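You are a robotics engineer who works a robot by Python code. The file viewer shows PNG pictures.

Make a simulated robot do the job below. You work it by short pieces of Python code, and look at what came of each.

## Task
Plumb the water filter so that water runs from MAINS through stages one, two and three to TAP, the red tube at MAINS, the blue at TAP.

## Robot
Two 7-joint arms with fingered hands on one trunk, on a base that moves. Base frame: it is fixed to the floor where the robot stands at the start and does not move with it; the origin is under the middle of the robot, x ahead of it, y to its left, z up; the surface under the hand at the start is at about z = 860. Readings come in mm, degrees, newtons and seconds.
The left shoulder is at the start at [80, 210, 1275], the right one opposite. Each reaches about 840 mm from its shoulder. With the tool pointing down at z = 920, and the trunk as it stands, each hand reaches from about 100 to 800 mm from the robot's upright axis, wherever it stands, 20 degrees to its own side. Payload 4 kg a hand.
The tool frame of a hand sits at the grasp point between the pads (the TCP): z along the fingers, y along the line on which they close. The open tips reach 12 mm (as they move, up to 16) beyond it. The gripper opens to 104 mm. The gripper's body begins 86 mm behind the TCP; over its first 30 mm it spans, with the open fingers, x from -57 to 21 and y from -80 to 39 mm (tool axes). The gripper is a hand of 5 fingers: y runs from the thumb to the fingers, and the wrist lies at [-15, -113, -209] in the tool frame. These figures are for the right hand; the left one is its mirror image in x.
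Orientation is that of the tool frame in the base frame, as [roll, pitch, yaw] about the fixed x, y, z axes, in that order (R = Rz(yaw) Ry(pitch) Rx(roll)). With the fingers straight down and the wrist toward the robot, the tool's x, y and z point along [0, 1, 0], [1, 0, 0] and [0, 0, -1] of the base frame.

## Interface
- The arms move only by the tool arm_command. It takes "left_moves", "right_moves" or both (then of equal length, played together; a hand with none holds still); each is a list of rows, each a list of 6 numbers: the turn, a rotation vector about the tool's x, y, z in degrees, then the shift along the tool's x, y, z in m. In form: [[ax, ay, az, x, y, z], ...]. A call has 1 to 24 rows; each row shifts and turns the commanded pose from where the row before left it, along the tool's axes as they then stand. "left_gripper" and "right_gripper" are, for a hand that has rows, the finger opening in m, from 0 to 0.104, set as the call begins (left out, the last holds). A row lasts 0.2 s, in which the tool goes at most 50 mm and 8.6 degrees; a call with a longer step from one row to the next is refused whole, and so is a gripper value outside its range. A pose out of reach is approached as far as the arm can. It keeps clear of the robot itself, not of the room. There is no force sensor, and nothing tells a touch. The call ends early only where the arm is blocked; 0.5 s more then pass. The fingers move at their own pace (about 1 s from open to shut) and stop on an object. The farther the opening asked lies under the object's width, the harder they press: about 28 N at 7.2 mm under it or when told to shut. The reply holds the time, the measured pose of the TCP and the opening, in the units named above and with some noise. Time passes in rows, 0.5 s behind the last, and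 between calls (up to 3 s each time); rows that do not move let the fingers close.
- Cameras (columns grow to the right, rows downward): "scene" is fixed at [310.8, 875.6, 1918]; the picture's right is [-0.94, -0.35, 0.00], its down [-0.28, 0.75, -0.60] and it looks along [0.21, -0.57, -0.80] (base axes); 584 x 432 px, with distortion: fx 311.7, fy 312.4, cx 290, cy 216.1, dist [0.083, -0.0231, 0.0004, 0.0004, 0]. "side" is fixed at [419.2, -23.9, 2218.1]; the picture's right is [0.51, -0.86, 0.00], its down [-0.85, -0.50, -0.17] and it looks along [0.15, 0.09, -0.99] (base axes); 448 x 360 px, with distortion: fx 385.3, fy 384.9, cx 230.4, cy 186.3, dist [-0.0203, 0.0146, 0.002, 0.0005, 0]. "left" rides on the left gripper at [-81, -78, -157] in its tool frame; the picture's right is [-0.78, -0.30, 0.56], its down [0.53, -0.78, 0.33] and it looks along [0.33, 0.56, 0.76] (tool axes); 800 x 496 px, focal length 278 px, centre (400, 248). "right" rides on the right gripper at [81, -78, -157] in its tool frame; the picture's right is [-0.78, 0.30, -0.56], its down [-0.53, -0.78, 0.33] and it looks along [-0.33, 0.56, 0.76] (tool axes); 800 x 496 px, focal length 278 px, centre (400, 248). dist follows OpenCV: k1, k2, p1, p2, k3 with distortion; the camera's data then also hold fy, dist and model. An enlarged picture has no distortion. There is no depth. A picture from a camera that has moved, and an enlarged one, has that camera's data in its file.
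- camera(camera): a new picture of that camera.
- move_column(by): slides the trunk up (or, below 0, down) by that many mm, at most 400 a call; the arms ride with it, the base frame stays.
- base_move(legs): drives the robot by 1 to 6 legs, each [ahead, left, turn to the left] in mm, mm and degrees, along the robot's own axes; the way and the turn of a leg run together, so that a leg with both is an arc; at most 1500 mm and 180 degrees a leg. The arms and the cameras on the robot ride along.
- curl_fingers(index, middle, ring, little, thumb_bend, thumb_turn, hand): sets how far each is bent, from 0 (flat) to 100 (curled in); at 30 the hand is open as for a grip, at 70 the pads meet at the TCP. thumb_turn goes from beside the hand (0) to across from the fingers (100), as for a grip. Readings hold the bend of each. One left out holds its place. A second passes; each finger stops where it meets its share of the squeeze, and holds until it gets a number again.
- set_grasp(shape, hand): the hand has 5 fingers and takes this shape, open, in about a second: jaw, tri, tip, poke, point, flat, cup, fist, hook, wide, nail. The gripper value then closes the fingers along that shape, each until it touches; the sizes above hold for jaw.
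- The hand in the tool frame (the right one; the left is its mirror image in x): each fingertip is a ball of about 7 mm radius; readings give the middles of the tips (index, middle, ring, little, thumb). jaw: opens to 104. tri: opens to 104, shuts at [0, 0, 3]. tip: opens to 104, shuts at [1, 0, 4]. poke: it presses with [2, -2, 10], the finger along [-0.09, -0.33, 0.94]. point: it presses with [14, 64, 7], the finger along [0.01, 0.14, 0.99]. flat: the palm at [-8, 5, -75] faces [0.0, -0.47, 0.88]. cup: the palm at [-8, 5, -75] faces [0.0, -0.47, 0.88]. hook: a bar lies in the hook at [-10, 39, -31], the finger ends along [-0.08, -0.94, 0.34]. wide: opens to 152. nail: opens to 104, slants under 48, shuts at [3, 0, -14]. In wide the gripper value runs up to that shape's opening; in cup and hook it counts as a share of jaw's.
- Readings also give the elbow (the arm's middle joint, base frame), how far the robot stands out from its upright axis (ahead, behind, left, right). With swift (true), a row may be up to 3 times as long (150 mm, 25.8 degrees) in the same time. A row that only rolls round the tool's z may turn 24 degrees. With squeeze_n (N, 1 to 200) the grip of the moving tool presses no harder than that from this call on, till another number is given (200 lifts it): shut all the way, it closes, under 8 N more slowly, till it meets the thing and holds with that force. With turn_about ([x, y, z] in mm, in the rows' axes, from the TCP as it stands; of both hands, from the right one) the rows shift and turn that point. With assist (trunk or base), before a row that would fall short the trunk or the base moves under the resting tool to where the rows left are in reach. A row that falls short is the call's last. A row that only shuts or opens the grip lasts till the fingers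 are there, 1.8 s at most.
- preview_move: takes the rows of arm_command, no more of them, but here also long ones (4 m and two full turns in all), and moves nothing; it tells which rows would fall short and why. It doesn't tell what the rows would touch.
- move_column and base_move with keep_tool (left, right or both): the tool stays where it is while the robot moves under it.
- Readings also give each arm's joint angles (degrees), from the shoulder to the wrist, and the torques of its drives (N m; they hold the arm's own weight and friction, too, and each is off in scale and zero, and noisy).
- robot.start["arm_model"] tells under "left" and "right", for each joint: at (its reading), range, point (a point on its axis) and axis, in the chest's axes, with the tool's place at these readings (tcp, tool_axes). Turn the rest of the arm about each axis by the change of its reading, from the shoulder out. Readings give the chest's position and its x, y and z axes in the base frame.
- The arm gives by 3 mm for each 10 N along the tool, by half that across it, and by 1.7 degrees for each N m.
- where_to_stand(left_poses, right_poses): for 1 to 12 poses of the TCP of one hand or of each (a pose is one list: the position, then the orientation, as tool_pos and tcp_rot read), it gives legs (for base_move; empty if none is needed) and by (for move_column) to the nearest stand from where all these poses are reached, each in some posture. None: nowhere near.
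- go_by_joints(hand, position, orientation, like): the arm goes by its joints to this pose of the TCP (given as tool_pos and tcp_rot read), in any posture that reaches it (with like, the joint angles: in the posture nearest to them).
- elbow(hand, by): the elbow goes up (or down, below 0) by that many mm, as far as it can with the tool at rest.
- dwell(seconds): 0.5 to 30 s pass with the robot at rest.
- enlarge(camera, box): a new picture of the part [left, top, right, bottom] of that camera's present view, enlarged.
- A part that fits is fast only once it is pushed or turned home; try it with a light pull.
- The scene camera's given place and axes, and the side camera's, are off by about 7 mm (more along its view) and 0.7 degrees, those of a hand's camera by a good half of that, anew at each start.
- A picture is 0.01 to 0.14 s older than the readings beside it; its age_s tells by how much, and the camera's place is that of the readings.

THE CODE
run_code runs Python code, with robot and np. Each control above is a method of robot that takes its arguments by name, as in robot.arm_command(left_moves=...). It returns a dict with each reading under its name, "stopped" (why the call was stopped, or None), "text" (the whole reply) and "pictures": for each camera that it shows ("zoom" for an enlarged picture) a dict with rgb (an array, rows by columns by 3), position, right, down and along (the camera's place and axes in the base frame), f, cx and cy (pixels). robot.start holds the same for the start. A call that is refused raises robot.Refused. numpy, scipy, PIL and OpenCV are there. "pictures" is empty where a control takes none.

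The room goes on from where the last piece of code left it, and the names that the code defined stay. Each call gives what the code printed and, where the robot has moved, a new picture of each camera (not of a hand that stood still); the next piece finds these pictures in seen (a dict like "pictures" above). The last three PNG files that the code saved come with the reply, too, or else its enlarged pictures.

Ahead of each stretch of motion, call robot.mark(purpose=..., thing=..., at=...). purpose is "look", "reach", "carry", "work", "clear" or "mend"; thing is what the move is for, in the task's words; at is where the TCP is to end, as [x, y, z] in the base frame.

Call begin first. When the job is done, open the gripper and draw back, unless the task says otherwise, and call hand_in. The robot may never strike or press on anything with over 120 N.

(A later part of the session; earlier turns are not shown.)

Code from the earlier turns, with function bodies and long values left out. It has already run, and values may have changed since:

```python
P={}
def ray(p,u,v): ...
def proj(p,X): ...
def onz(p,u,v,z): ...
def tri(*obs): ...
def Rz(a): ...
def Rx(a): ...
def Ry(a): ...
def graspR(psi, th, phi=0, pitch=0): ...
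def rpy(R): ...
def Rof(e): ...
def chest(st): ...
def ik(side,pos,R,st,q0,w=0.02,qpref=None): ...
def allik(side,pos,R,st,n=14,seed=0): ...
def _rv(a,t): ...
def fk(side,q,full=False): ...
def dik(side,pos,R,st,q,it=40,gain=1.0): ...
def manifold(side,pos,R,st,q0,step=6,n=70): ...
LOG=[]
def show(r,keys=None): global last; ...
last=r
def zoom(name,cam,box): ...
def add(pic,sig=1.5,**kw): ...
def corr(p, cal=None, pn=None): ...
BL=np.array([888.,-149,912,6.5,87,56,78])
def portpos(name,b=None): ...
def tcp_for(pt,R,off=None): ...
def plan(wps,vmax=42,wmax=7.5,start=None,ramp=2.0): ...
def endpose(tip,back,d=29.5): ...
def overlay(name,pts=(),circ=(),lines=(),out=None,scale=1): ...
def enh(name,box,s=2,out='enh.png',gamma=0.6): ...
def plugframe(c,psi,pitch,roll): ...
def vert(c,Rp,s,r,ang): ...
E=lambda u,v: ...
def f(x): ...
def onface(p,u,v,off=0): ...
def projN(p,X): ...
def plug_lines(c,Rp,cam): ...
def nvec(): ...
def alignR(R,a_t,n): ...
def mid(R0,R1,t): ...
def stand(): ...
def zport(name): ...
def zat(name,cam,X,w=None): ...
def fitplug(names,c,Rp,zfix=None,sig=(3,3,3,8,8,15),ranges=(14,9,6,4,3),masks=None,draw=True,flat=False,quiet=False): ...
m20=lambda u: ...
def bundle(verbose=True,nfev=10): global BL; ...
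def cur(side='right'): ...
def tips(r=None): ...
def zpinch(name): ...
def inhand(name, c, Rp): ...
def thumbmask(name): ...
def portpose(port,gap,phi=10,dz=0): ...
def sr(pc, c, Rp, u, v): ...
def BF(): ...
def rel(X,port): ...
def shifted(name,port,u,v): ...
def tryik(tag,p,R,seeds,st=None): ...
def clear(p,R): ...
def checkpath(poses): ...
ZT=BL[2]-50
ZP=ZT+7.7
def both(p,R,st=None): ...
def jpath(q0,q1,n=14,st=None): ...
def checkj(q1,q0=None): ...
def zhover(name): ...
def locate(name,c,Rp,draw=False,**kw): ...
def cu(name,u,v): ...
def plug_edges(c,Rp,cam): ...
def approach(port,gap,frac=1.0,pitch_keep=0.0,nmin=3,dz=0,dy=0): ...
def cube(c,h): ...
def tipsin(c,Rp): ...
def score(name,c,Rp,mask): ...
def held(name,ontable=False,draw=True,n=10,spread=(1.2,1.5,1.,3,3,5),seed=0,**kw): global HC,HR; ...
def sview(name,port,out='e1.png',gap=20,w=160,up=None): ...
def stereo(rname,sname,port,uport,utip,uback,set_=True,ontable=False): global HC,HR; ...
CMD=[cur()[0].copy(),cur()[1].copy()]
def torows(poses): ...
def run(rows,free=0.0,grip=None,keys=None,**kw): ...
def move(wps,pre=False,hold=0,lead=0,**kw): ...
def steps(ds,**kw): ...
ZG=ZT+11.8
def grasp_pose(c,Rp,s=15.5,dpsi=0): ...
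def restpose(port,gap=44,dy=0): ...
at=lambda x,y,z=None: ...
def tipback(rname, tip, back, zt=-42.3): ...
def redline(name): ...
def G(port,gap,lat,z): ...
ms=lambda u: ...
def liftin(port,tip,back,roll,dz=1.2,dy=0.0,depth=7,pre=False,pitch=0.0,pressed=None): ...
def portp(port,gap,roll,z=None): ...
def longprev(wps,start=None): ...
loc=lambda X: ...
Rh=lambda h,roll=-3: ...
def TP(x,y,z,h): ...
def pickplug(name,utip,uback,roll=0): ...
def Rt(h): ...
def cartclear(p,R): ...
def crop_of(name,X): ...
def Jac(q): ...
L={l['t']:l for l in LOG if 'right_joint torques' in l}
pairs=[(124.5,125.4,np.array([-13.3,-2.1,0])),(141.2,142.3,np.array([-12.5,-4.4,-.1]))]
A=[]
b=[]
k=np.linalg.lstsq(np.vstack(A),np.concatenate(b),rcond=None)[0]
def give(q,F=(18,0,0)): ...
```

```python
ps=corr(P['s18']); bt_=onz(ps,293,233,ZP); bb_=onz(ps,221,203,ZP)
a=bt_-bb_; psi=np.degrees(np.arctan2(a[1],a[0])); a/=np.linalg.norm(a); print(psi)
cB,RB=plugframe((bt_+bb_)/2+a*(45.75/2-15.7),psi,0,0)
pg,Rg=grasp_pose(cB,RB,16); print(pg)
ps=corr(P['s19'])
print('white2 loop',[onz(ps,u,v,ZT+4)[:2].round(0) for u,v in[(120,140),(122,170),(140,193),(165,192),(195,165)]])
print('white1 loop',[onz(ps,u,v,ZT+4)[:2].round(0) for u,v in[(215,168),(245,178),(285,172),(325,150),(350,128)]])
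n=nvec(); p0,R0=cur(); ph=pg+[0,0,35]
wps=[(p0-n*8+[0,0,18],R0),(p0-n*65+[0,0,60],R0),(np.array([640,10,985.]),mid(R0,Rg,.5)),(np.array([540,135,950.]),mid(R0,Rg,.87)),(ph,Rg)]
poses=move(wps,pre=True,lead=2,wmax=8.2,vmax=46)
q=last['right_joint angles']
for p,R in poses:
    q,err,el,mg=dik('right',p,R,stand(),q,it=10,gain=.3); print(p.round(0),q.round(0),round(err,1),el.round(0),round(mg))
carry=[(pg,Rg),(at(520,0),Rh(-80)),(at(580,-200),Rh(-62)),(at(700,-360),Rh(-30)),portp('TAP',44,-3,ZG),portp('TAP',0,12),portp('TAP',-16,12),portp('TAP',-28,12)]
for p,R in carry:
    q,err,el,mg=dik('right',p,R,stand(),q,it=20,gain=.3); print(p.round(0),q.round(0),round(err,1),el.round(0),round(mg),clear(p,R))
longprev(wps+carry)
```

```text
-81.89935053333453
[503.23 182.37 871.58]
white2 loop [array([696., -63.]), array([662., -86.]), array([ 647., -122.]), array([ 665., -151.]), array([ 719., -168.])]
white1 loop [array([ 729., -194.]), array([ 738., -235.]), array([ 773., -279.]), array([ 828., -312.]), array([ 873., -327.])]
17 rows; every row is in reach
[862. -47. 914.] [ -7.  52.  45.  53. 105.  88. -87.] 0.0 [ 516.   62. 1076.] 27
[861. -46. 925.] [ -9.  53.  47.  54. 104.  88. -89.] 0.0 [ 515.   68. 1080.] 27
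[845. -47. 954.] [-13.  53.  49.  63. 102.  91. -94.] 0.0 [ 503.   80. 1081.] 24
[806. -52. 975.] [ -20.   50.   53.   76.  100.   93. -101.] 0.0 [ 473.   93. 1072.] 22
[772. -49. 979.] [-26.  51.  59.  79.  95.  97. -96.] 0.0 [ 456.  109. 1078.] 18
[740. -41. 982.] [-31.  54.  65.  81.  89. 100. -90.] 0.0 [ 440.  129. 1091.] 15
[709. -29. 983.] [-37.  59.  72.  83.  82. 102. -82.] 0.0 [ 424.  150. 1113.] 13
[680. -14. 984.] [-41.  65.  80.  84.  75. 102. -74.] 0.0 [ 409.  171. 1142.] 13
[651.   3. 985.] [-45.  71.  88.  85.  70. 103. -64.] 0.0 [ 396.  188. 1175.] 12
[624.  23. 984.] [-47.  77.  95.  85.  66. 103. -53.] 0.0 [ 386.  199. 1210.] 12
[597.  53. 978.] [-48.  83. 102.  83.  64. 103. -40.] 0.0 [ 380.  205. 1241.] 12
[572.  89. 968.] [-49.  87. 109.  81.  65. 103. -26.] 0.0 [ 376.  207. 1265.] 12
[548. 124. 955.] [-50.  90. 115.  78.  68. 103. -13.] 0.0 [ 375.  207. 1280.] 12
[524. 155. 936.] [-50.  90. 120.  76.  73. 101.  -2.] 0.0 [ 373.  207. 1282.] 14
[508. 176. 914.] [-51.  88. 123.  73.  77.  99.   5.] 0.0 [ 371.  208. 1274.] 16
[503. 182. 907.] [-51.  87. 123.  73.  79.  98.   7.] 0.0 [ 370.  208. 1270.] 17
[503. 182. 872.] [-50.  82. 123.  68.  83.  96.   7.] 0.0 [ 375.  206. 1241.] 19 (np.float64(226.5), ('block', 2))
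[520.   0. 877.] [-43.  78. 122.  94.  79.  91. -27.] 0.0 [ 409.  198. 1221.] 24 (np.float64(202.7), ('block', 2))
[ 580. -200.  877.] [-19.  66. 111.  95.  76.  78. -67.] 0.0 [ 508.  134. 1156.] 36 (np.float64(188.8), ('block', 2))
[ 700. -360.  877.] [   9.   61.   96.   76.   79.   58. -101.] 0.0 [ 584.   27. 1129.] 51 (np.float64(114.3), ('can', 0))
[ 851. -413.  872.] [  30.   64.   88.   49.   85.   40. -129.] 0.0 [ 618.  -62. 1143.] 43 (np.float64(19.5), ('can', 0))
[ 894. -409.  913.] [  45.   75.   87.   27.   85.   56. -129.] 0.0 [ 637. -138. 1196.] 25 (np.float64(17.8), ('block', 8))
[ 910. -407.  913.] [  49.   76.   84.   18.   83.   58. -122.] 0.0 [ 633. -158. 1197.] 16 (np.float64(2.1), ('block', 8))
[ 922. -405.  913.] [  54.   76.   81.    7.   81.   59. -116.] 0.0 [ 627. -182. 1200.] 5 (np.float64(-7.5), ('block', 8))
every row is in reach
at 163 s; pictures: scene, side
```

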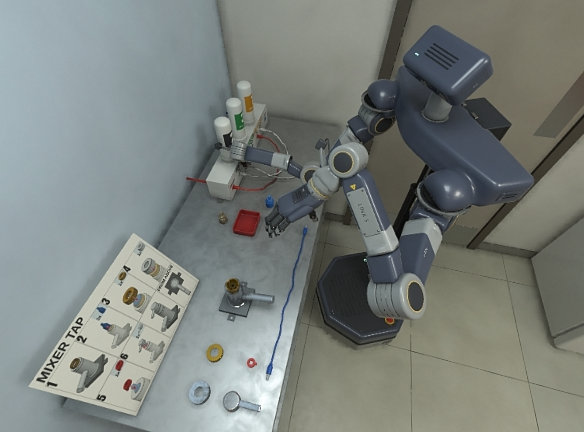

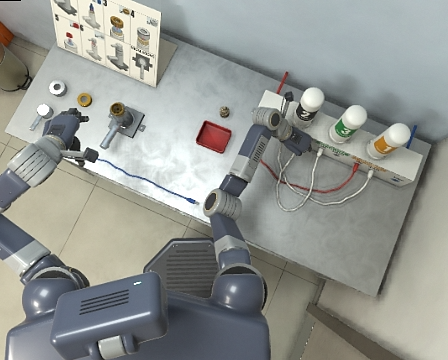

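```python
c0,C0=stand()
pL=(np.array([590.,0,ZG]),Rh(112))
for sh,dh in ((0,0),(70,0),(100,0),(130,0),(100,-8)):
    st=(c0-BF()[:,1]*sh,Rz(dh)@C0); print('shift',sh,dh,st[0].round(0))
    q=[-50,82,123,68,83,96,7]
    for p,R in [(pg,Rg),(at(600,-50),Rh(-60)),portp('TAP',44,-3,ZG),portp('TAP',-16,11),portp('TAP',-28,11)]:
        q,err,el,mg=dik('right',p,R,st,q,it=30,gain=.3); print('  ',p.round(0),q.round(0),round(err,1),el.round(0),(st[1].T@(el-st[0])).round(0),round(mg))
for l0,l1 in zip(LOG[:-1],LOG[1:]):
    if 'robot x, y, heading' in l0 and 'robot x, y, heading' in l1 and np.linalg.norm(np.array(l0['robot x, y, heading'])-l1['robot x, y, heading'])>5:
        print(l0['t'],l1['t'],l0['robot x, y, heading'],l1['robot x, y, heading'],l0['right_tool_pos'],l1['right_tool_pos'])
```

```text
shift 0 0 [ 174.   45. 1274.]
   [503. 182. 872.] [-50.  81. 123.  68.  84.  97.   7.] 0.0 [ 373.  205. 1238.] [254.  30. -35.] 18
   [600. -50. 877.] [-35.  73. 114.  85.  71.  87. -44.] 0.0 [ 446.  181. 1195.] [303. -29. -78.] 28
   [ 851. -413.  872.] [  30.   68.   95.   49.   77.   37. -128.] 0.0 [ 627.  -62. 1162.] [ 328. -332. -111.] 44
   [ 910. -407.  913.] [  48.   76.   91.   19.   76.   56. -122.] 0.0 [ 636. -153. 1204.] [ 287. -413.  -69.] 17
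   [ 922. -405.  913.] [  52.   76.   87.   10.   75.   58. -116.] 0.0 [ 630. -174. 1202.] [ 271. -428.  -71.] 8
shift 70 0 [ 182.  -25. 1274.]
   [503. 182. 872.] [-49.  79. 121.  52.  87.  99.  21.] 0.0 [ 387.  134. 1229.] [259.  25. -44.] 16
   [600. -50. 877.] [-41.  76. 115.  79.  70.  92. -33.] 0.0 [ 428.  123. 1208.] [287.  -5. -65.] 23
   [ 851. -413.  872.] [  16.   68.  100.   60.   77.   37. -126.] 0.0 [ 622.  -68. 1164.] [ 350. -270. -108.] 46
   [ 910. -407.  913.] [  31.   77.   96.   39.   78.   54. -127.] 0.0 [ 650. -138. 1207.] [ 337. -344.  -66.] 37
   [ 922. -405.  913.] [  33.   76.   92.   34.   79.   56. -123.] 0.0 [ 649. -148. 1201.] [ 331. -353.  -72.] 32
shift 100 0 [ 185.  -54. 1274.]
   [503. 182. 872.] [-47.  78. 120.  44.  89.  99.  28.] 0.0 [ 399.  102. 1222.] [265.  19. -51.] 16
   [600. -50. 877.] [-42.  77. 115.  76.  71.  93. -28.] 0.0 [ 423.   96. 1212.] [282.   1. -61.] 22
   [ 851. -413.  872.] [  11.   68.  101.   63.   76.   38. -123.] 0.0 [ 615.  -73. 1164.] [ 355. -244. -108.] 46
   [ 910. -407.  913.] [  25.   77.   97.   45.   78.   54. -126.] 0.0 [ 650. -138. 1208.] [ 350. -318.  -65.] 43
   [ 922. -405.  913.] [  27.   76.   93.   40.   79.   56. -123.] 0.0 [ 650. -148. 1201.] [ 345. -325.  -72.] 38
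shift 130 0 [ 189.  -84. 1274.]
   [503. 182. 872.] [-44.  76. 118.  33.  91. 100.  36.] 0.0 [ 417.   68. 1211.] [274.   8. -62.] 15
   [600. -50. 877.] [-44.  77. 115.  72.  71.  95. -23.] 0.0 [ 421.   68. 1214.] [277.   6. -58.] 20
   [ 851. -413.  872.] [   6.   68.  102.   66.   76.   39. -120.] 0.0 [ 606.  -80. 1164.] [ 356. -218. -109.] 45
   [ 910. -407.  913.] [  20.   77.   98.   49.   78.   54. -125.] 0.0 [ 647. -141. 1209.] [ 359. -292.  -64.] 47
   [ 922. -405.  913.] [  22.   76.   94.   45.   80.   56. -123.] 0.0 [ 648. -150. 1200.] [ 354. -299.  -72.] 43
shift 100 -8 [ 185.  -54. 1274.]
   [503. 182. 872.] [-48.  76. 118.  29.  90. 101.  35.] 0.0 [ 414.   69. 1208.] [259.  20. -65.] 14
   [600. -50. 877.] [-47.  77. 114.  67.  70.  96. -23.] 0.0 [ 420.   69. 1212.] [264.  17. -60.] 19
   [ 851. -413.  872.] [   2.   68.  100.   58.   70.   40. -115.] 0.0 [ 594.  -93. 1166.] [ 358. -202. -106.] 47
   [ 910. -407.  913.] [  18.   77.   97.   39.   73.   55. -119.] 0.0 [ 630. -163. 1210.] [ 362. -280.  -63.] 37
   [ 922. -405.  913.] [  20.   76.   93.   33.   75.   58. -116.] 0.0 [ 630. -174. 1203.] [ 358. -291.  -70.] 31
25.8 28.0 [154.0, 44.9, 21.9] [170.0, 43.4, 31.9] [794.4, 109.0, 904.9] [794.6, 108.5, 906.6]
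at 163 s; pictures: none, as the robot has not moved
```

```python
robot.mark(purpose='reach',thing='blue tube, right plug',at=[float(x) for x in pg])
move(wps,lead=2,wmax=8.2,vmax=46,grip=30,free=0.7)
print(last['right_elbow'],last['robot x, y, heading'])
d=Rz(-last['robot x, y, heading'][2])@np.array([5,-90,0.])
r=robot.base_move(legs=[[float(d[0]),float(d[1]),0]],keep_tool='right'); show(r); print(last['robot x, y, heading'],last['left_tool_pos'])
CMD[0],CMD[1]=cur()
zhover('r79')
cB2,RB2=locate('r79',cB,RB,ranges=(22,14,9,6,4,3),draw=True)
zat('c57','scene',portpos('3IN')-nvec()*60)
```

```text
t 167.8
stopped None
right_tool_pos [505.1, 184.0, 906.2]
right_opening 30.4
right_fingertips [[8.0, 22.7, 3.6], [-9.1, 21.4, 4.3], [-25.2, -6.6, -54.3], [-36.1, -7.8, -60.6], [0.1, -23.5, 3.7]]
right_joint angles [-52.1, 84.3, 119.1, 72.0, 82.9, 101.1, 6.0]
right_joint torques [0.45, 11.49, -2.12, 0.52, 0.09, 0.53, 0.05]
rows 17 meas-cmd (block axes) [ 2.1  1.4 -0.4] [-0.02  0.28  0.1 ]
[360.9, 208.8, 1256.2] [170.0, 43.4, 31.9]
t 170.6
stopped None
right_tool_pos [504.4, 184.8, 906.4]
right_tcp_rot [176.7, -6.9, -81.3]
right_opening 30.4
right_joint angles [-48.1, 83.2, 120.4, 49.7, 84.9, 102.0, 24.5]
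right_elbow [386.9, 116.9, 1250.5]
[169.8, -46.6, 32.0] [469.2, 349.9, 1279.2]
['r79'] front [504.9  167.9  867.49] yaw/pitch/roll [-83.35  -0.01   3.16] inl 107 / 133 sd [0.07 0.09 0.1  0.37 0.19 1.32]
at 171 s; pictures: scene, right, left, side, r79.png, o_r79.png, c57.png
```

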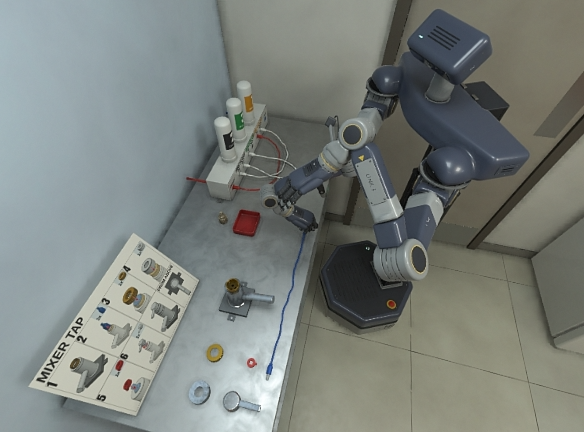

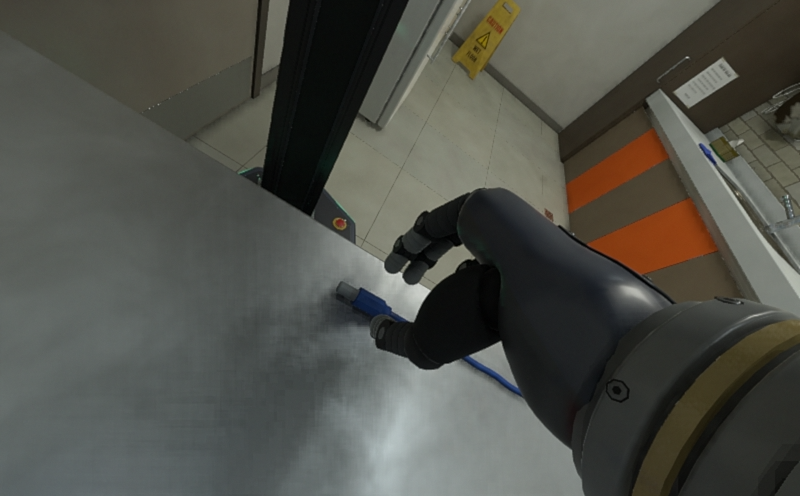

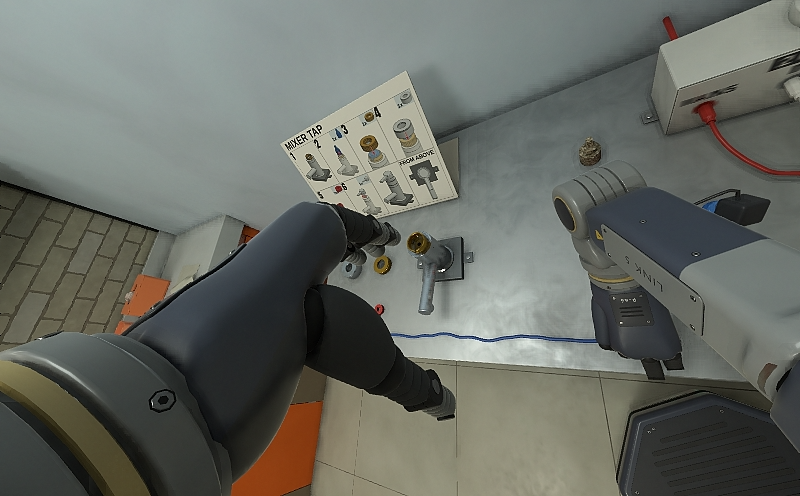

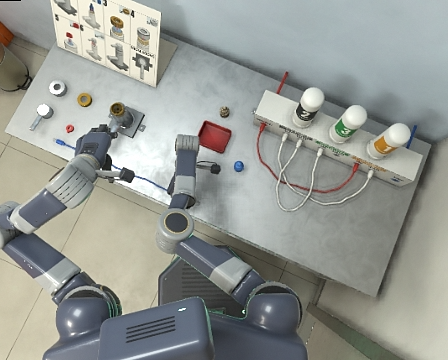

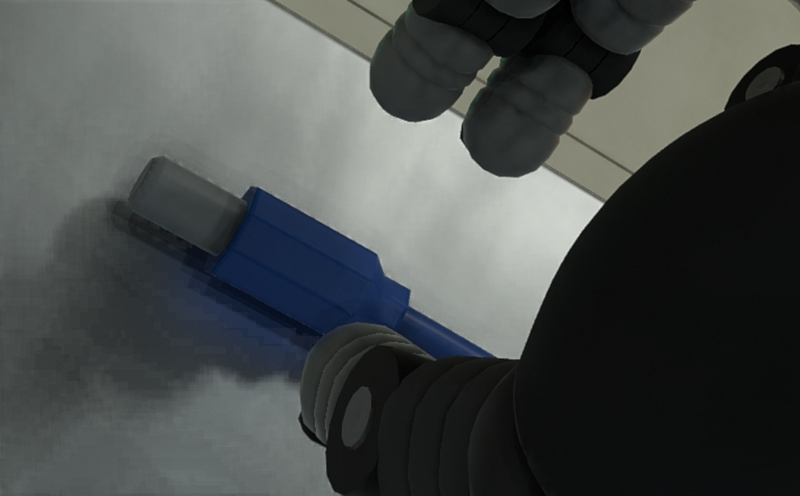

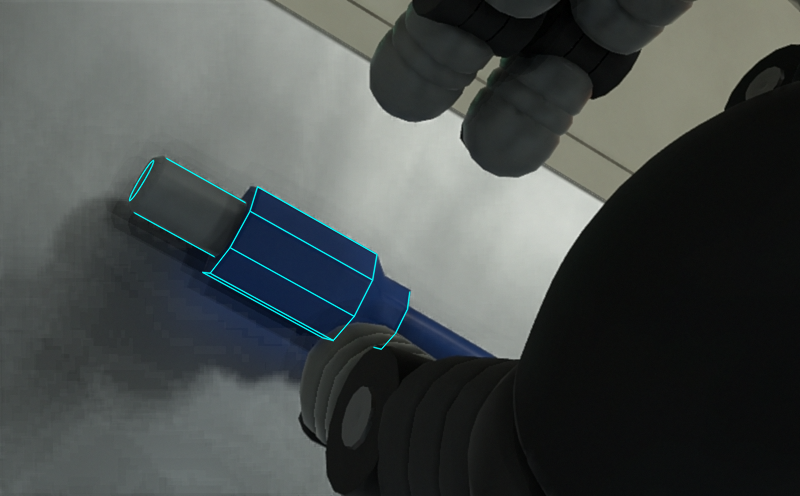

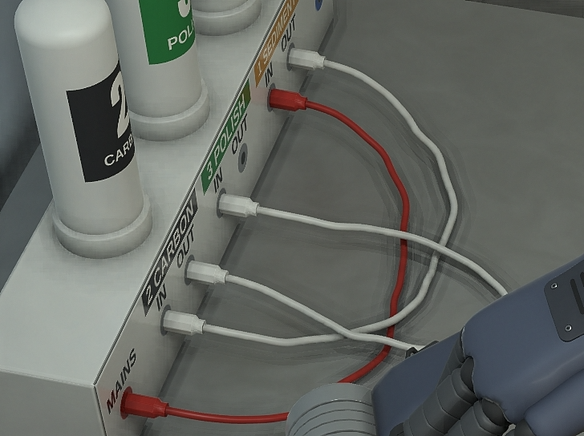

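```python
cB,RB=cB2,RB2
pg,Rg=grasp_pose(cB,RB,16.3); print(pg)
move([(pg+[0,0,10],Rg),(pg,Rg)],vmax=14,ramp=1.5)
zpinch('r80')
c2,R2=locate('r80',cB,RB,draw=True)
print(tipsin(c2,R2))
```

```text
[503.13 184.47 871.58]
t 171.8
stopped None
right_tool_pos [503.9, 186.1, 872.1]
right_opening 30.5
right_fingertips [[8.0, 22.7, 3.6], [-9.1, 21.4, 4.3], [-25.2, -6.6, -54.3], [-36.1, -7.8, -60.6], [0.1, -23.5, 3.7]]
right_joint angles [-46.6, 79.2, 121.7, 46.1, 86.6, 98.4, 26.6]
right_joint torques [-0.4, 11.49, -0.69, -0.25, 0.46, 0.17, -0.03]
rows 4 meas-cmd (block axes) [1.  1.5 0.5] [-0.01 -0.42  0.24]
['r80'] front [504.46 167.51 867.5 ] yaw/pitch/roll [-82.99  -0.02  -0.4 ] inl 102 / 133 sd [0.06 0.09 0.09 0.29 0.18 1.1 ]
[array([-10.2, -21.1,   3. ]), array([-27.1, -19.9,   0.2]), array([-17.9,  25. ,  -0.1])]
at 172 s; pictures: scene, right, side, r80.png, o_r80.png
```

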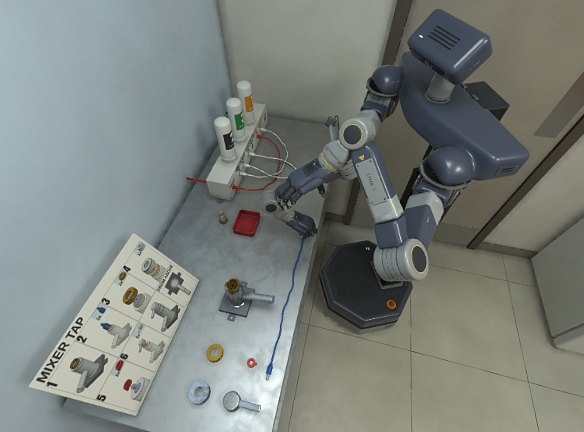

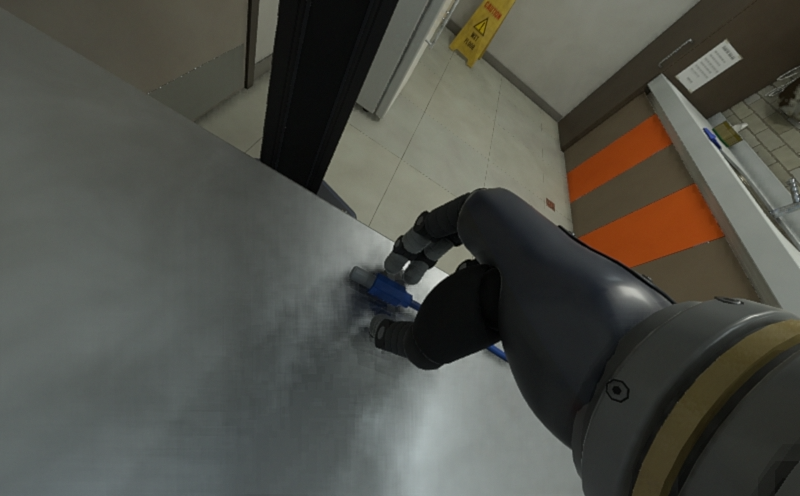

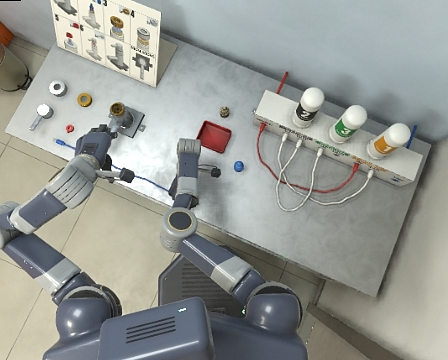

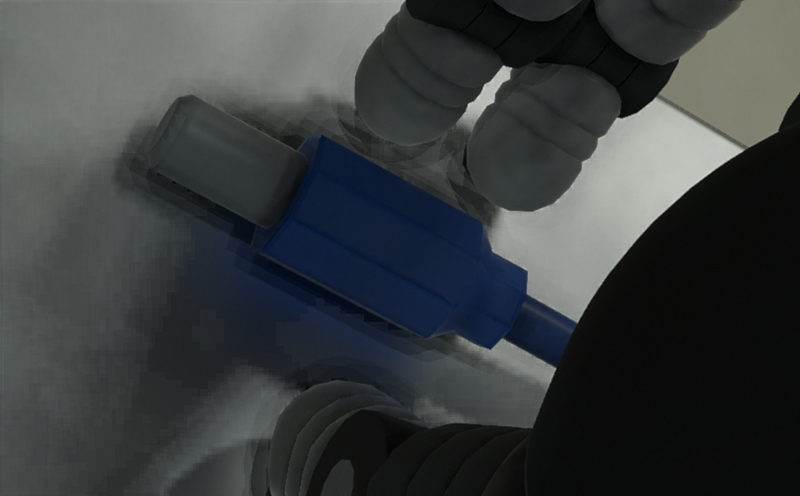

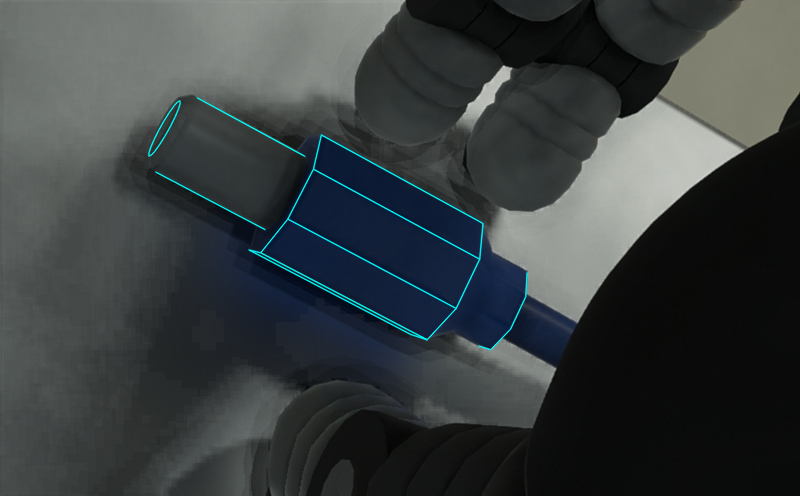

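```python
d=BF().T@(R2@np.array([1.3,0,0]))+[0,0,-.4]
steps([tuple(d)]+[(0,0,0)]*4,grip=0,squeeze_n=10)
zpinch('r81')
p,R=cur(); HC=np.array([16.8,-2.5,6.3]); HR=R.T@Rz(-82)@Rx(-3)
c,Rp=held('r81',ontable=True,n=14,spread=(.8,1,.5,2,2,10))
```

```text
t 173.2
stopped None
right_tool_pos [503.5, 185.6, 872.0]
right_opening 12.3
right_fingertips [[8.1, 9.6, 3.6], [-8.7, 10.1, 4.1], [-25.2, -6.6, -54.3], [-36.1, -7.8, -60.6], [0.3, -17.5, 2.9]]
right_joint angles [-46.7, 79.3, 121.7, 46.5, 86.7, 98.4, 26.2]
right_joint torques [0.47, 10.46, -0.83, -0.35, 0.17, 0.21, 0.06]
rows 5 meas-cmd (block axes) [0.5 2.4 0.8] [ 0.09 -0.42  0.23]
['r81'] front [510.2  168.23 867.4 ] yaw/pitch/roll [-81.57  -0.06 -10.93] inl 81 / 152 sd [0.19 0.19 0.63 0.31 0.21 1.1 ]
score 887 in hand [17.39 -4.77  6.52] [ 0.99 -0.03  0.12] tip [32.97 -5.19  8.41] fingers [array([-10. , -14. ,   2.4]), array([-26.6, -14.2,  -0.1]), array([-17. ,  13.3,   1. ])]
at 173 s; pictures: scene, right, side, r81.png, o_r81.png
```

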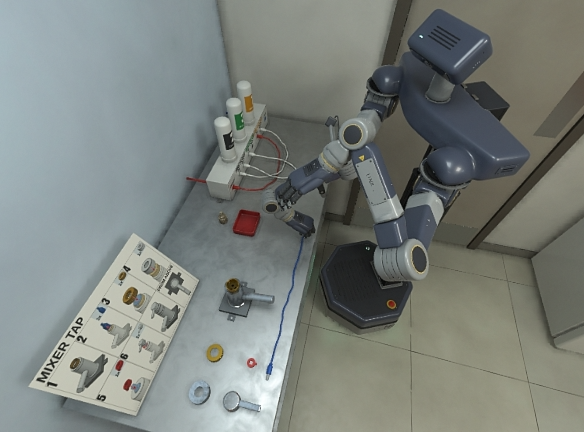

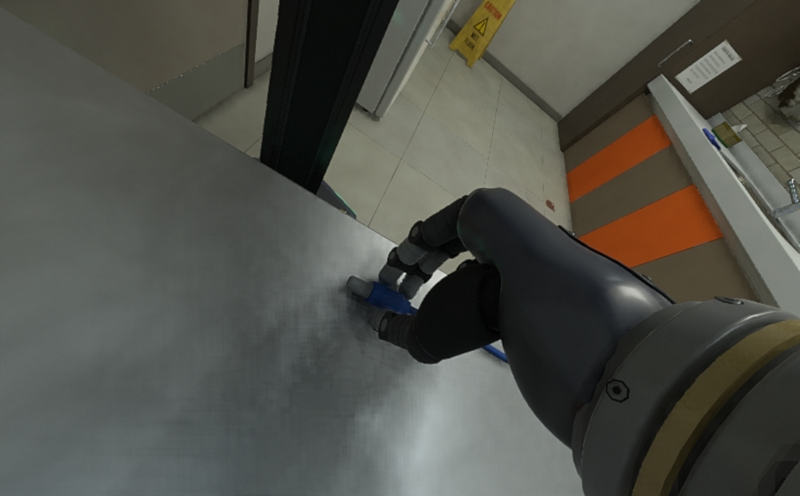

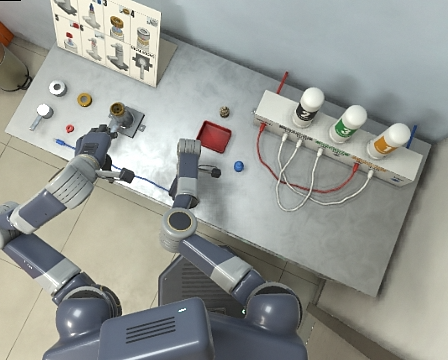

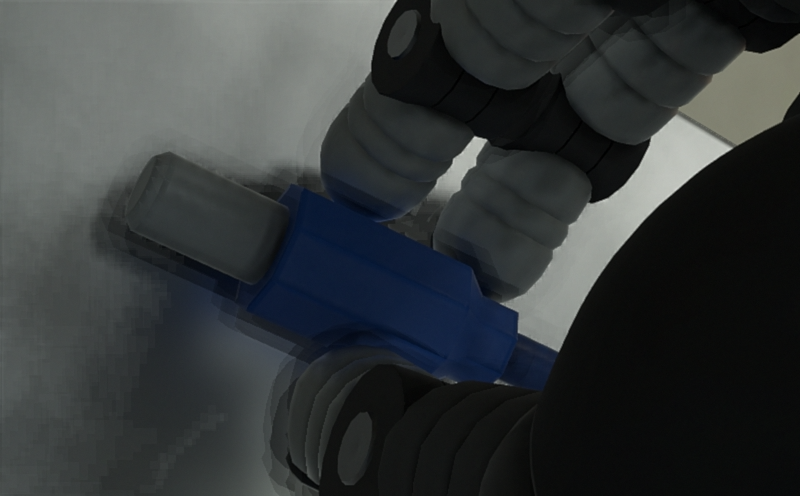

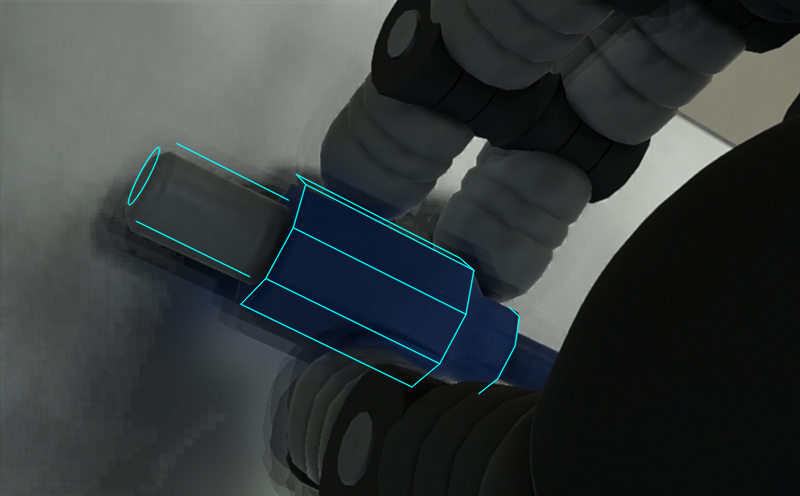

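```python
r=robot.camera(camera='right'); print(r.get('t'),r.get('right_opening'),r.get('right_fingertips'),r.get('right_bend'))
HC=HC+np.array([.3,-.7,0])
p1,R1=restpose('TAP',gap=42); R0=CMD[1].copy(); p0=CMD[0].copy(); print(p1)
h0=np.degrees(np.arctan2(R0[1,0],R0[0,0])); print(h0)
def Rt(h): return Rz(h-h0)@R0
wps=[(at(510,150,ZT+18),Rt(-80)),(at(545,30,ZT+20),Rt(-72)),(at(605,-130,ZT+22),Rt(-62)),(at(690,-280,ZT+22),Rt(-45)),(at(760,-378,ZT+20),Rt(-22)),(at(815,-412,ZT+17),Rt(-3)),(p1,R1)]
poses=move(wps,pre=True,vmax=47,wmax=8.2,ramp=2,lead=1); checkpath(poses)
longprev(wps+[portp('TAP',0,11),portp('TAP',-28,11)])
```

```text
None None None None
[ 851.05 -412.72  872.38]
-82.98381424849225
20 rows; every row is in reach
clearance [np.float64(224.3), np.float64(221.2), np.float64(210.9), np.float64(196.8), np.float64(187.2), np.float64(181.9), np.float64(176.3), np.float64(164.6), np.float64(151.3), np.float64(144.6), np.float64(142.3), np.float64(123.6), np.float64(107.9), np.float64(87.2), np.float64(72.2), np.float64(60.5), np.float64(52.3), np.float64(39.3), np.float64(23.3), np.float64(17.4)] (np.float64(17.4), ('can', 0))
every row is in reach
at 173 s; pictures: scene, side
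```

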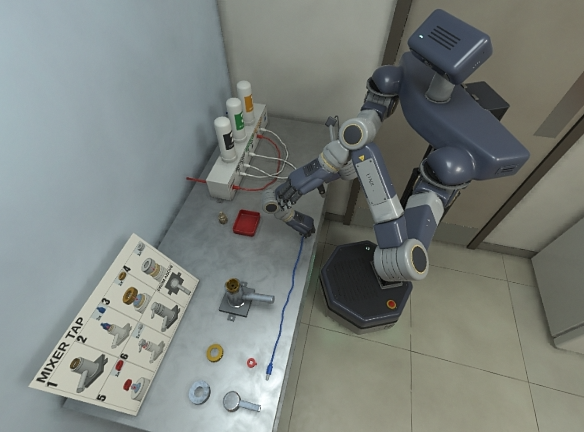

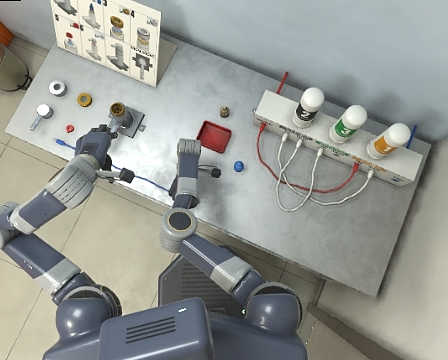

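```python
robot.mark(purpose='carry',thing='blue tube, right plug to TAP',at=[float(x) for x in p1])
move(wps,vmax=47,wmax=8.2,ramp=2,lead=1)
zpinch('r82')
c,Rp=held('r82',ontable=True,n=14,spread=(.8,1,.5,2,2,10))
print(sview('c58','TAP',gap=40,up=30))
```

```text
t 177.5
stopped None
right_tool_pos [852.9, -414.2, 872.7]
right_opening 9.9
right_fingertips [[9.2, 8.5, 3.2], [-8.2, 10.3, 3.3], [-25.0, -5.1, -65.3], [-36.7, -6.2, -71.2], [-0.1, -15.6, 2.7]]
right_joint angles [13.8, 66.5, 96.8, 59.1, 76.5, 40.5, -119.9]
right_joint torques [-0.13, 11.39, -2.65, 1.83, -0.16, -0.53, 0.05]
rows 20 meas-cmd (block axes) [ 1.7 -1.7  0.3] [-0.08 -0.01 -0.05]
['r82'] front [ 871.23 -409.03  869.21] yaw/pitch/roll [ 10.18   0.03 -44.59] inl 104 / 133 sd [0.16 0.14 0.52 0.24 0.28 1.12]
score 1110 in hand [18.18 -3.66  5.55] [ 0.99 -0.09  0.12] tip [33.71 -5.02  7.38] fingers [array([-10.2, -11.2,   1.9]), array([-27.6, -11.7,  -0.2]), array([-17.4,  13.5,  -0. ])]
(222, 179, 5)
at 178 s; pictures: scene, right, side, o_r82.png, c58.png, e1.png
```

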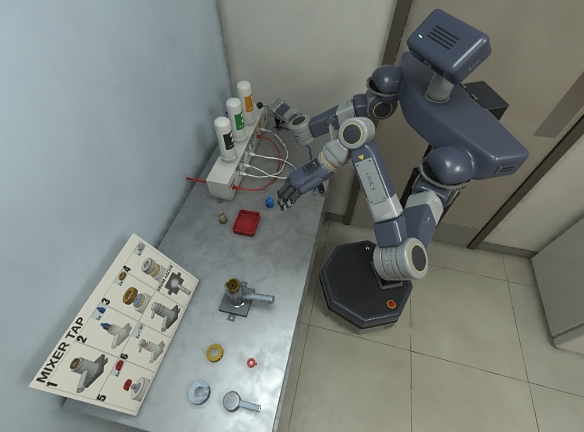

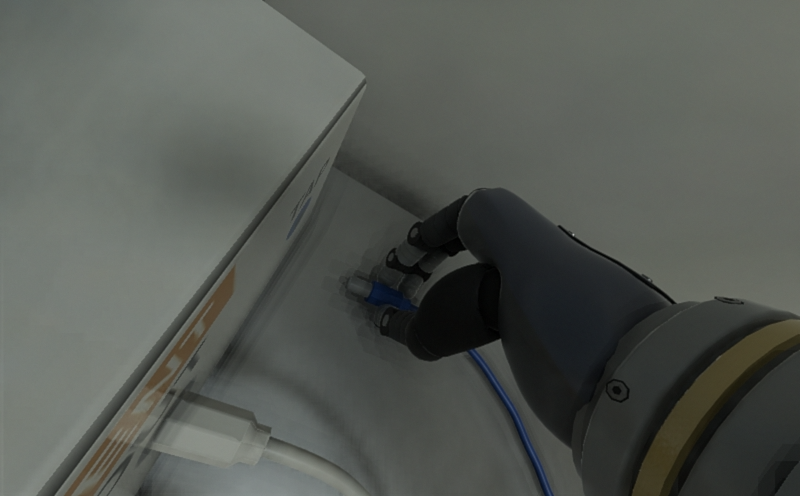

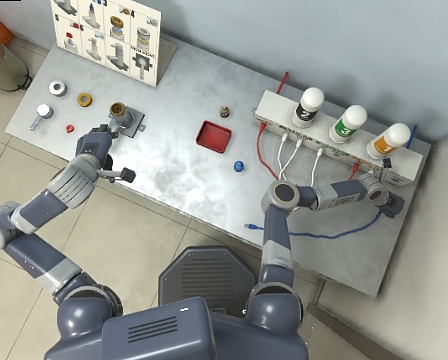

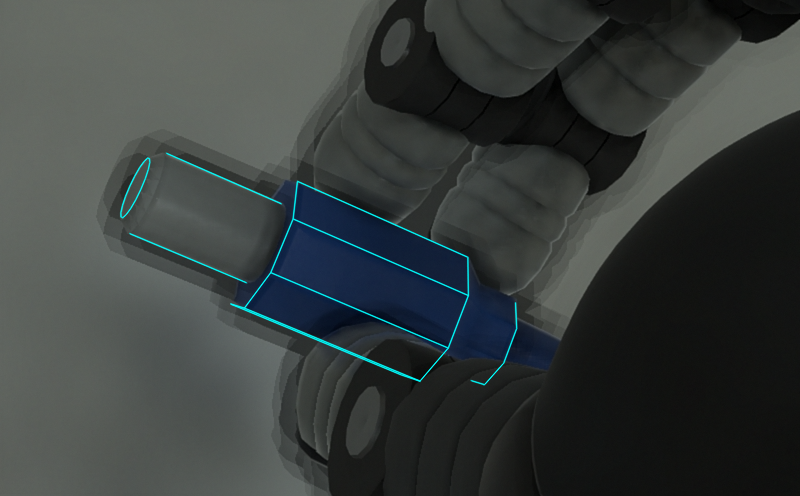

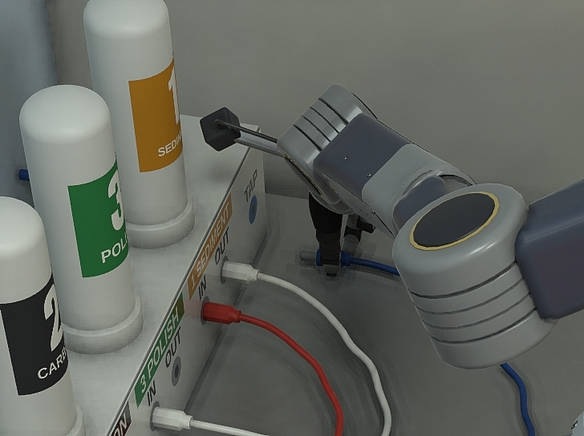

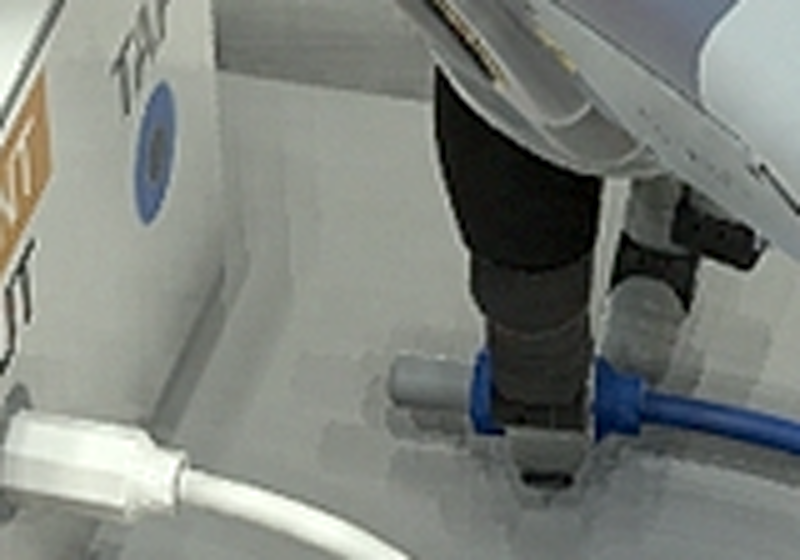

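```python
tm,bm,ts,bs=stereo('r82','c58','TAP',(156,153),(391,379),(643,405),ontable=True)
zat('r83','right',portpos('TAP'),w=133)
X=portpos('TAP'); ring=[X+11.5*(np.cos(a)*BF()[:,1]+np.sin(a)*np.array([0,0,1.])) for a in np.linspace(0,2*np.pi,40)]
overlay('r83',pts=[X],lines=[ring]); print(proj(corr(P['r83']),X))
```

```text
['r82'] front [ 871.18 -409.16  869.05] yaw/pitch/roll [ 10.34   0.03 -45.54] inl 99 / 132 sd [0.17 0.18 0.53 0.24 0.28 1.12]
score 1231 in hand [18.1  -3.55  5.71] [ 0.99 -0.09  0.12] tip [33.63 -4.95  7.54] fingers [array([-10.2, -11.1,   2.1]), array([-27.5, -11.5,  -0.1]), array([-17.3,  13.7,   0.1])]
c58 port residual [ 0.06 -0.01]
mono [-40.1   -2.63 -40.89] [-85.77  -5.44 -40.91]
stereo [-40.27  -3.63 -43.39] [0.3, 0.3] [-86.36  -6.13 -42.75] [0.3, 0.3] len 46.2
[373.99 203.87]
at 178 s; pictures: r83.png, o_r83.png
```

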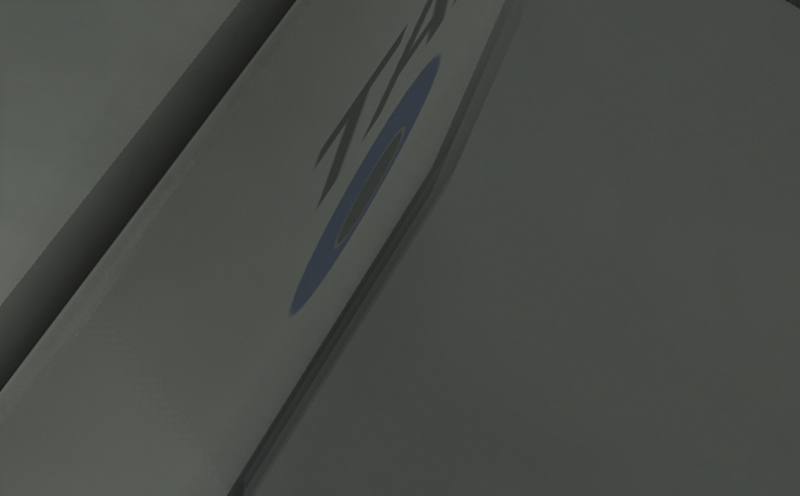

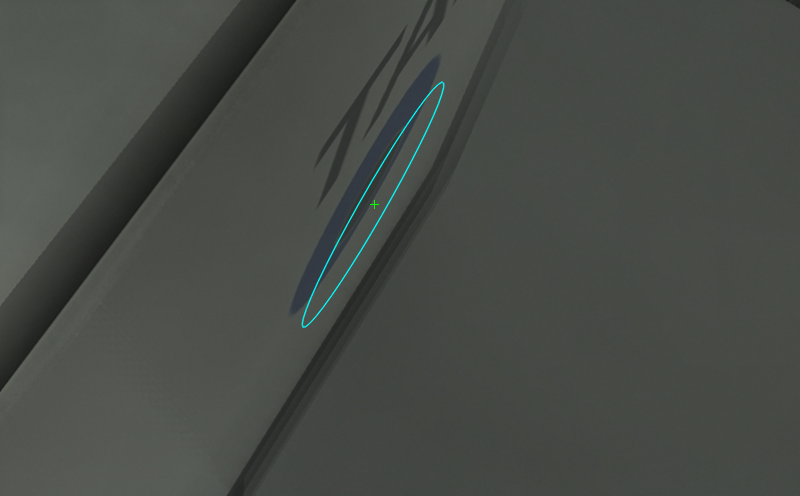

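```python
Xp=onz(corr(P['r83']),369,188,BL[2]); off=Xp-portpos('TAP'); print(rel(Xp,'TAP'))
tp,bk=tipback('r82',tm,bm,zt=-42.0); print(rel(tp,'TAP'),rel(bk,'TAP'))
psn=shifted('c58','TAP',*cu('c58',156,153))
print('scene only',rel(onz(psn,*cu('c58',391,379),BL[2]-42),'TAP'),rel(onz(psn,*cu('c58',643,405),BL[2]-42),'TAP'))
poses=liftin('TAP',tp,bk,14,pre=True)
```

```text
[ 1.   -1.14  0.  ]
[-40.29  -3.17 -41.99] [-86.26  -6.   -42.01]
c58 port residual [ 0.06 -0.01]
scene only [-40.64  -1.54 -42.  ] [-86.52  -4.8  -42.  ]
yaw 3.5 tip [-40.29  -3.17 -41.99] press 0.3 act-cmd [ 1.7 -1.7  0.3] min clear (np.float64(14.8), ('block', 8)) (np.float64(5.8), ('block', 8))
every row is in reach
at 178 s; pictures: scene, side
```

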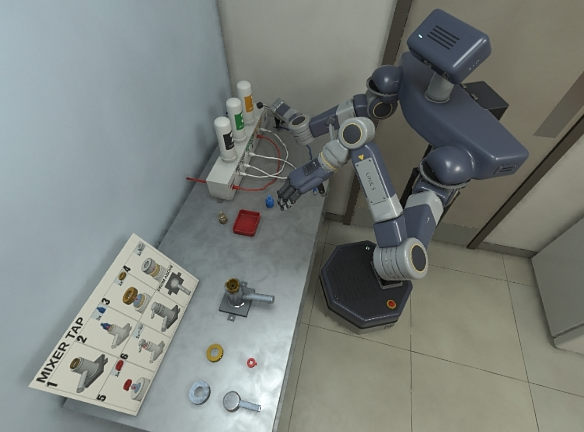

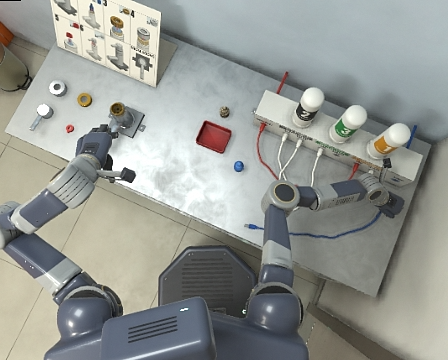

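```python
robot.mark(purpose='work',thing='blue tube plug into TAP',at=[float(x) for x in poses[-1][0]])
poses=liftin('TAP',tp,bk,14,dy=-0.8,depth=7.7,pressed=0.6)
print(sview('c59','TAP'))
zpinch('r84')
```

```text
yaw 3.5 tip [-40.29  -3.17 -41.99] press 0.6 act-cmd [ 1.7 -1.7  0.3] min clear (np.float64(14.1), ('block', 8)) (np.float64(5.8), ('block', 8))
t 179.6
stopped None
right_tool_pos [896.7, -404.8, 915.4]
right_opening 9.9
right_fingertips [[9.2, 8.5, 3.2], [-7.7, 8.7, 2.9], [-25.0, -5.1, -65.3], [-36.7, -6.2, -71.2], [-0.1, -15.6, 2.7]]
right_joint angles [27.0, 77.3, 96.6, 42.6, 74.2, 56.7, -120.1]
right_joint torques [-0.39, 14.31, -2.92, -0.29, 0.12, -0.87, 0.22]
rows 9 meas-cmd (block axes) [-1.6 -0.9 -0.4] [0.02 0.13 0.13]
meas - plan [-3.2  0.8 -0.1]
(243, 167, 5)
at 180 s; pictures: scene, right, side, c59.png, e1.png, r84.png
```

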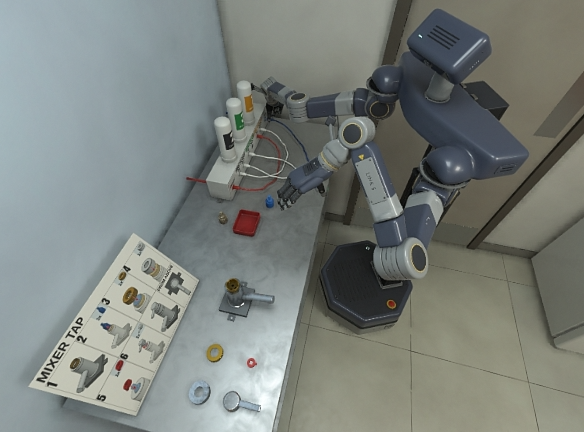

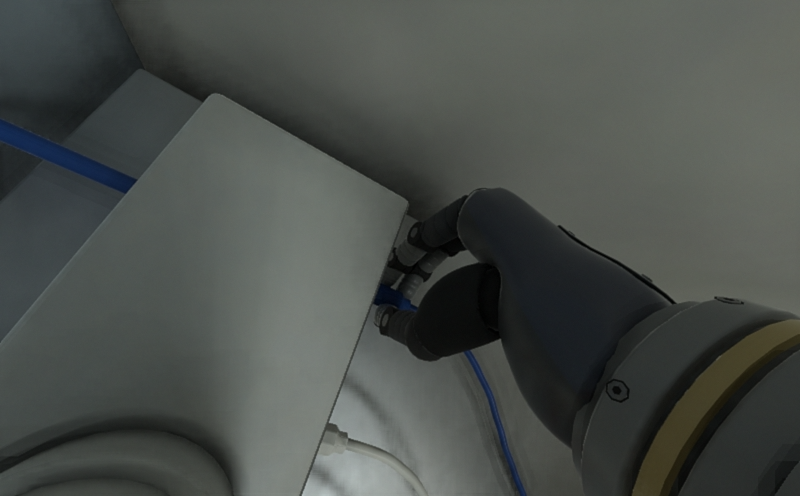

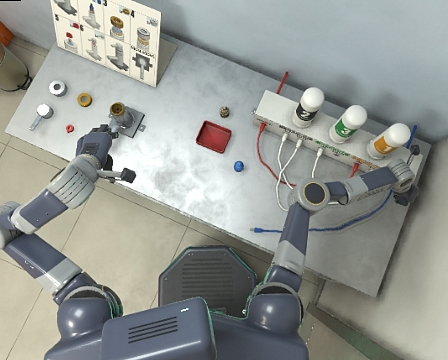

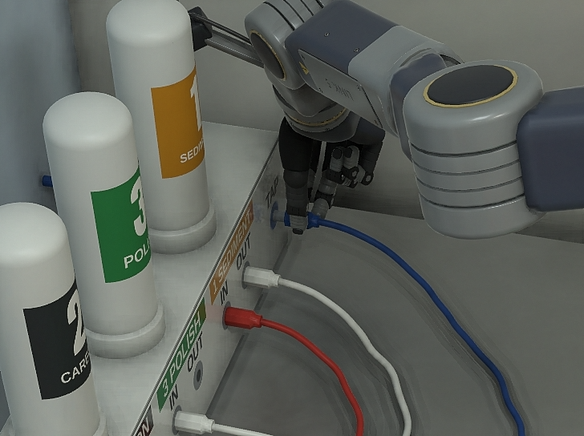

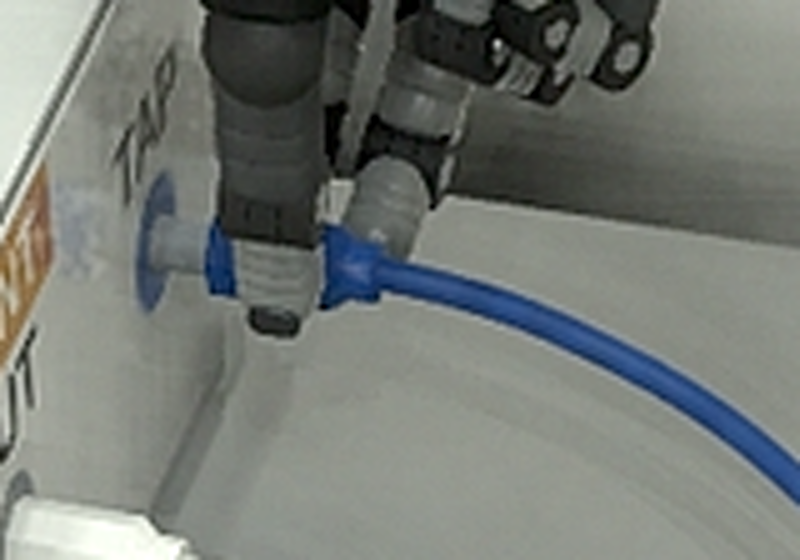

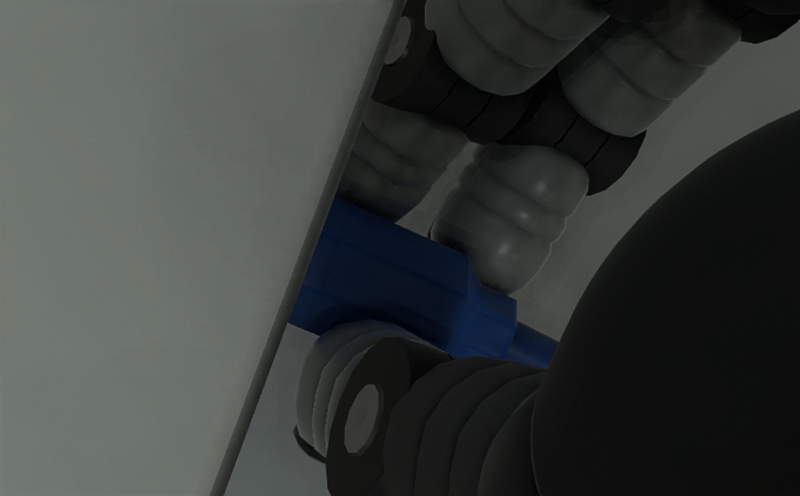

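```python
print(rel(onz(corr(P['c59']),*cu('c59',381,274),BL[2]),'TAP'))
steps([(1.5,.5,-.4),(1.5,.5,-.4),(1,.2,0),(.5,0,0),(.5,0,0),(6,1.0,-.3),(7,1.2,-.3),(3.5,.6,0)],grip=0,squeeze_n=28)
print(sview('c60','TAP'))
```

```text
[-41.32  -0.35   0.  ]
t 181.5
stopped None
right_tool_pos [909.9, -403.9, 915.0]
right_opening 5.9
right_fingertips [[7.6, 8.8, 3.9], [-10.1, 7.5, 2.7], [-25.0, -5.1, -66.4], [-36.7, -6.2, -71.2], [-0.8, -13.4, 1.8]]
right_joint angles [30.4, 76.7, 94.4, 34.1, 71.7, 59.5, -114.1]
right_joint torques [-4.96, 17.98, -1.95, -4.28, 2.06, -2.75, 0.56]
rows 8 meas-cmd (block axes) [-9.9 -5.6  0.6] [-0.21  0.76 -0.4 ]
(243, 167, 5)
at 182 s; pictures: scene, right, side, c60.png, e1.png
```

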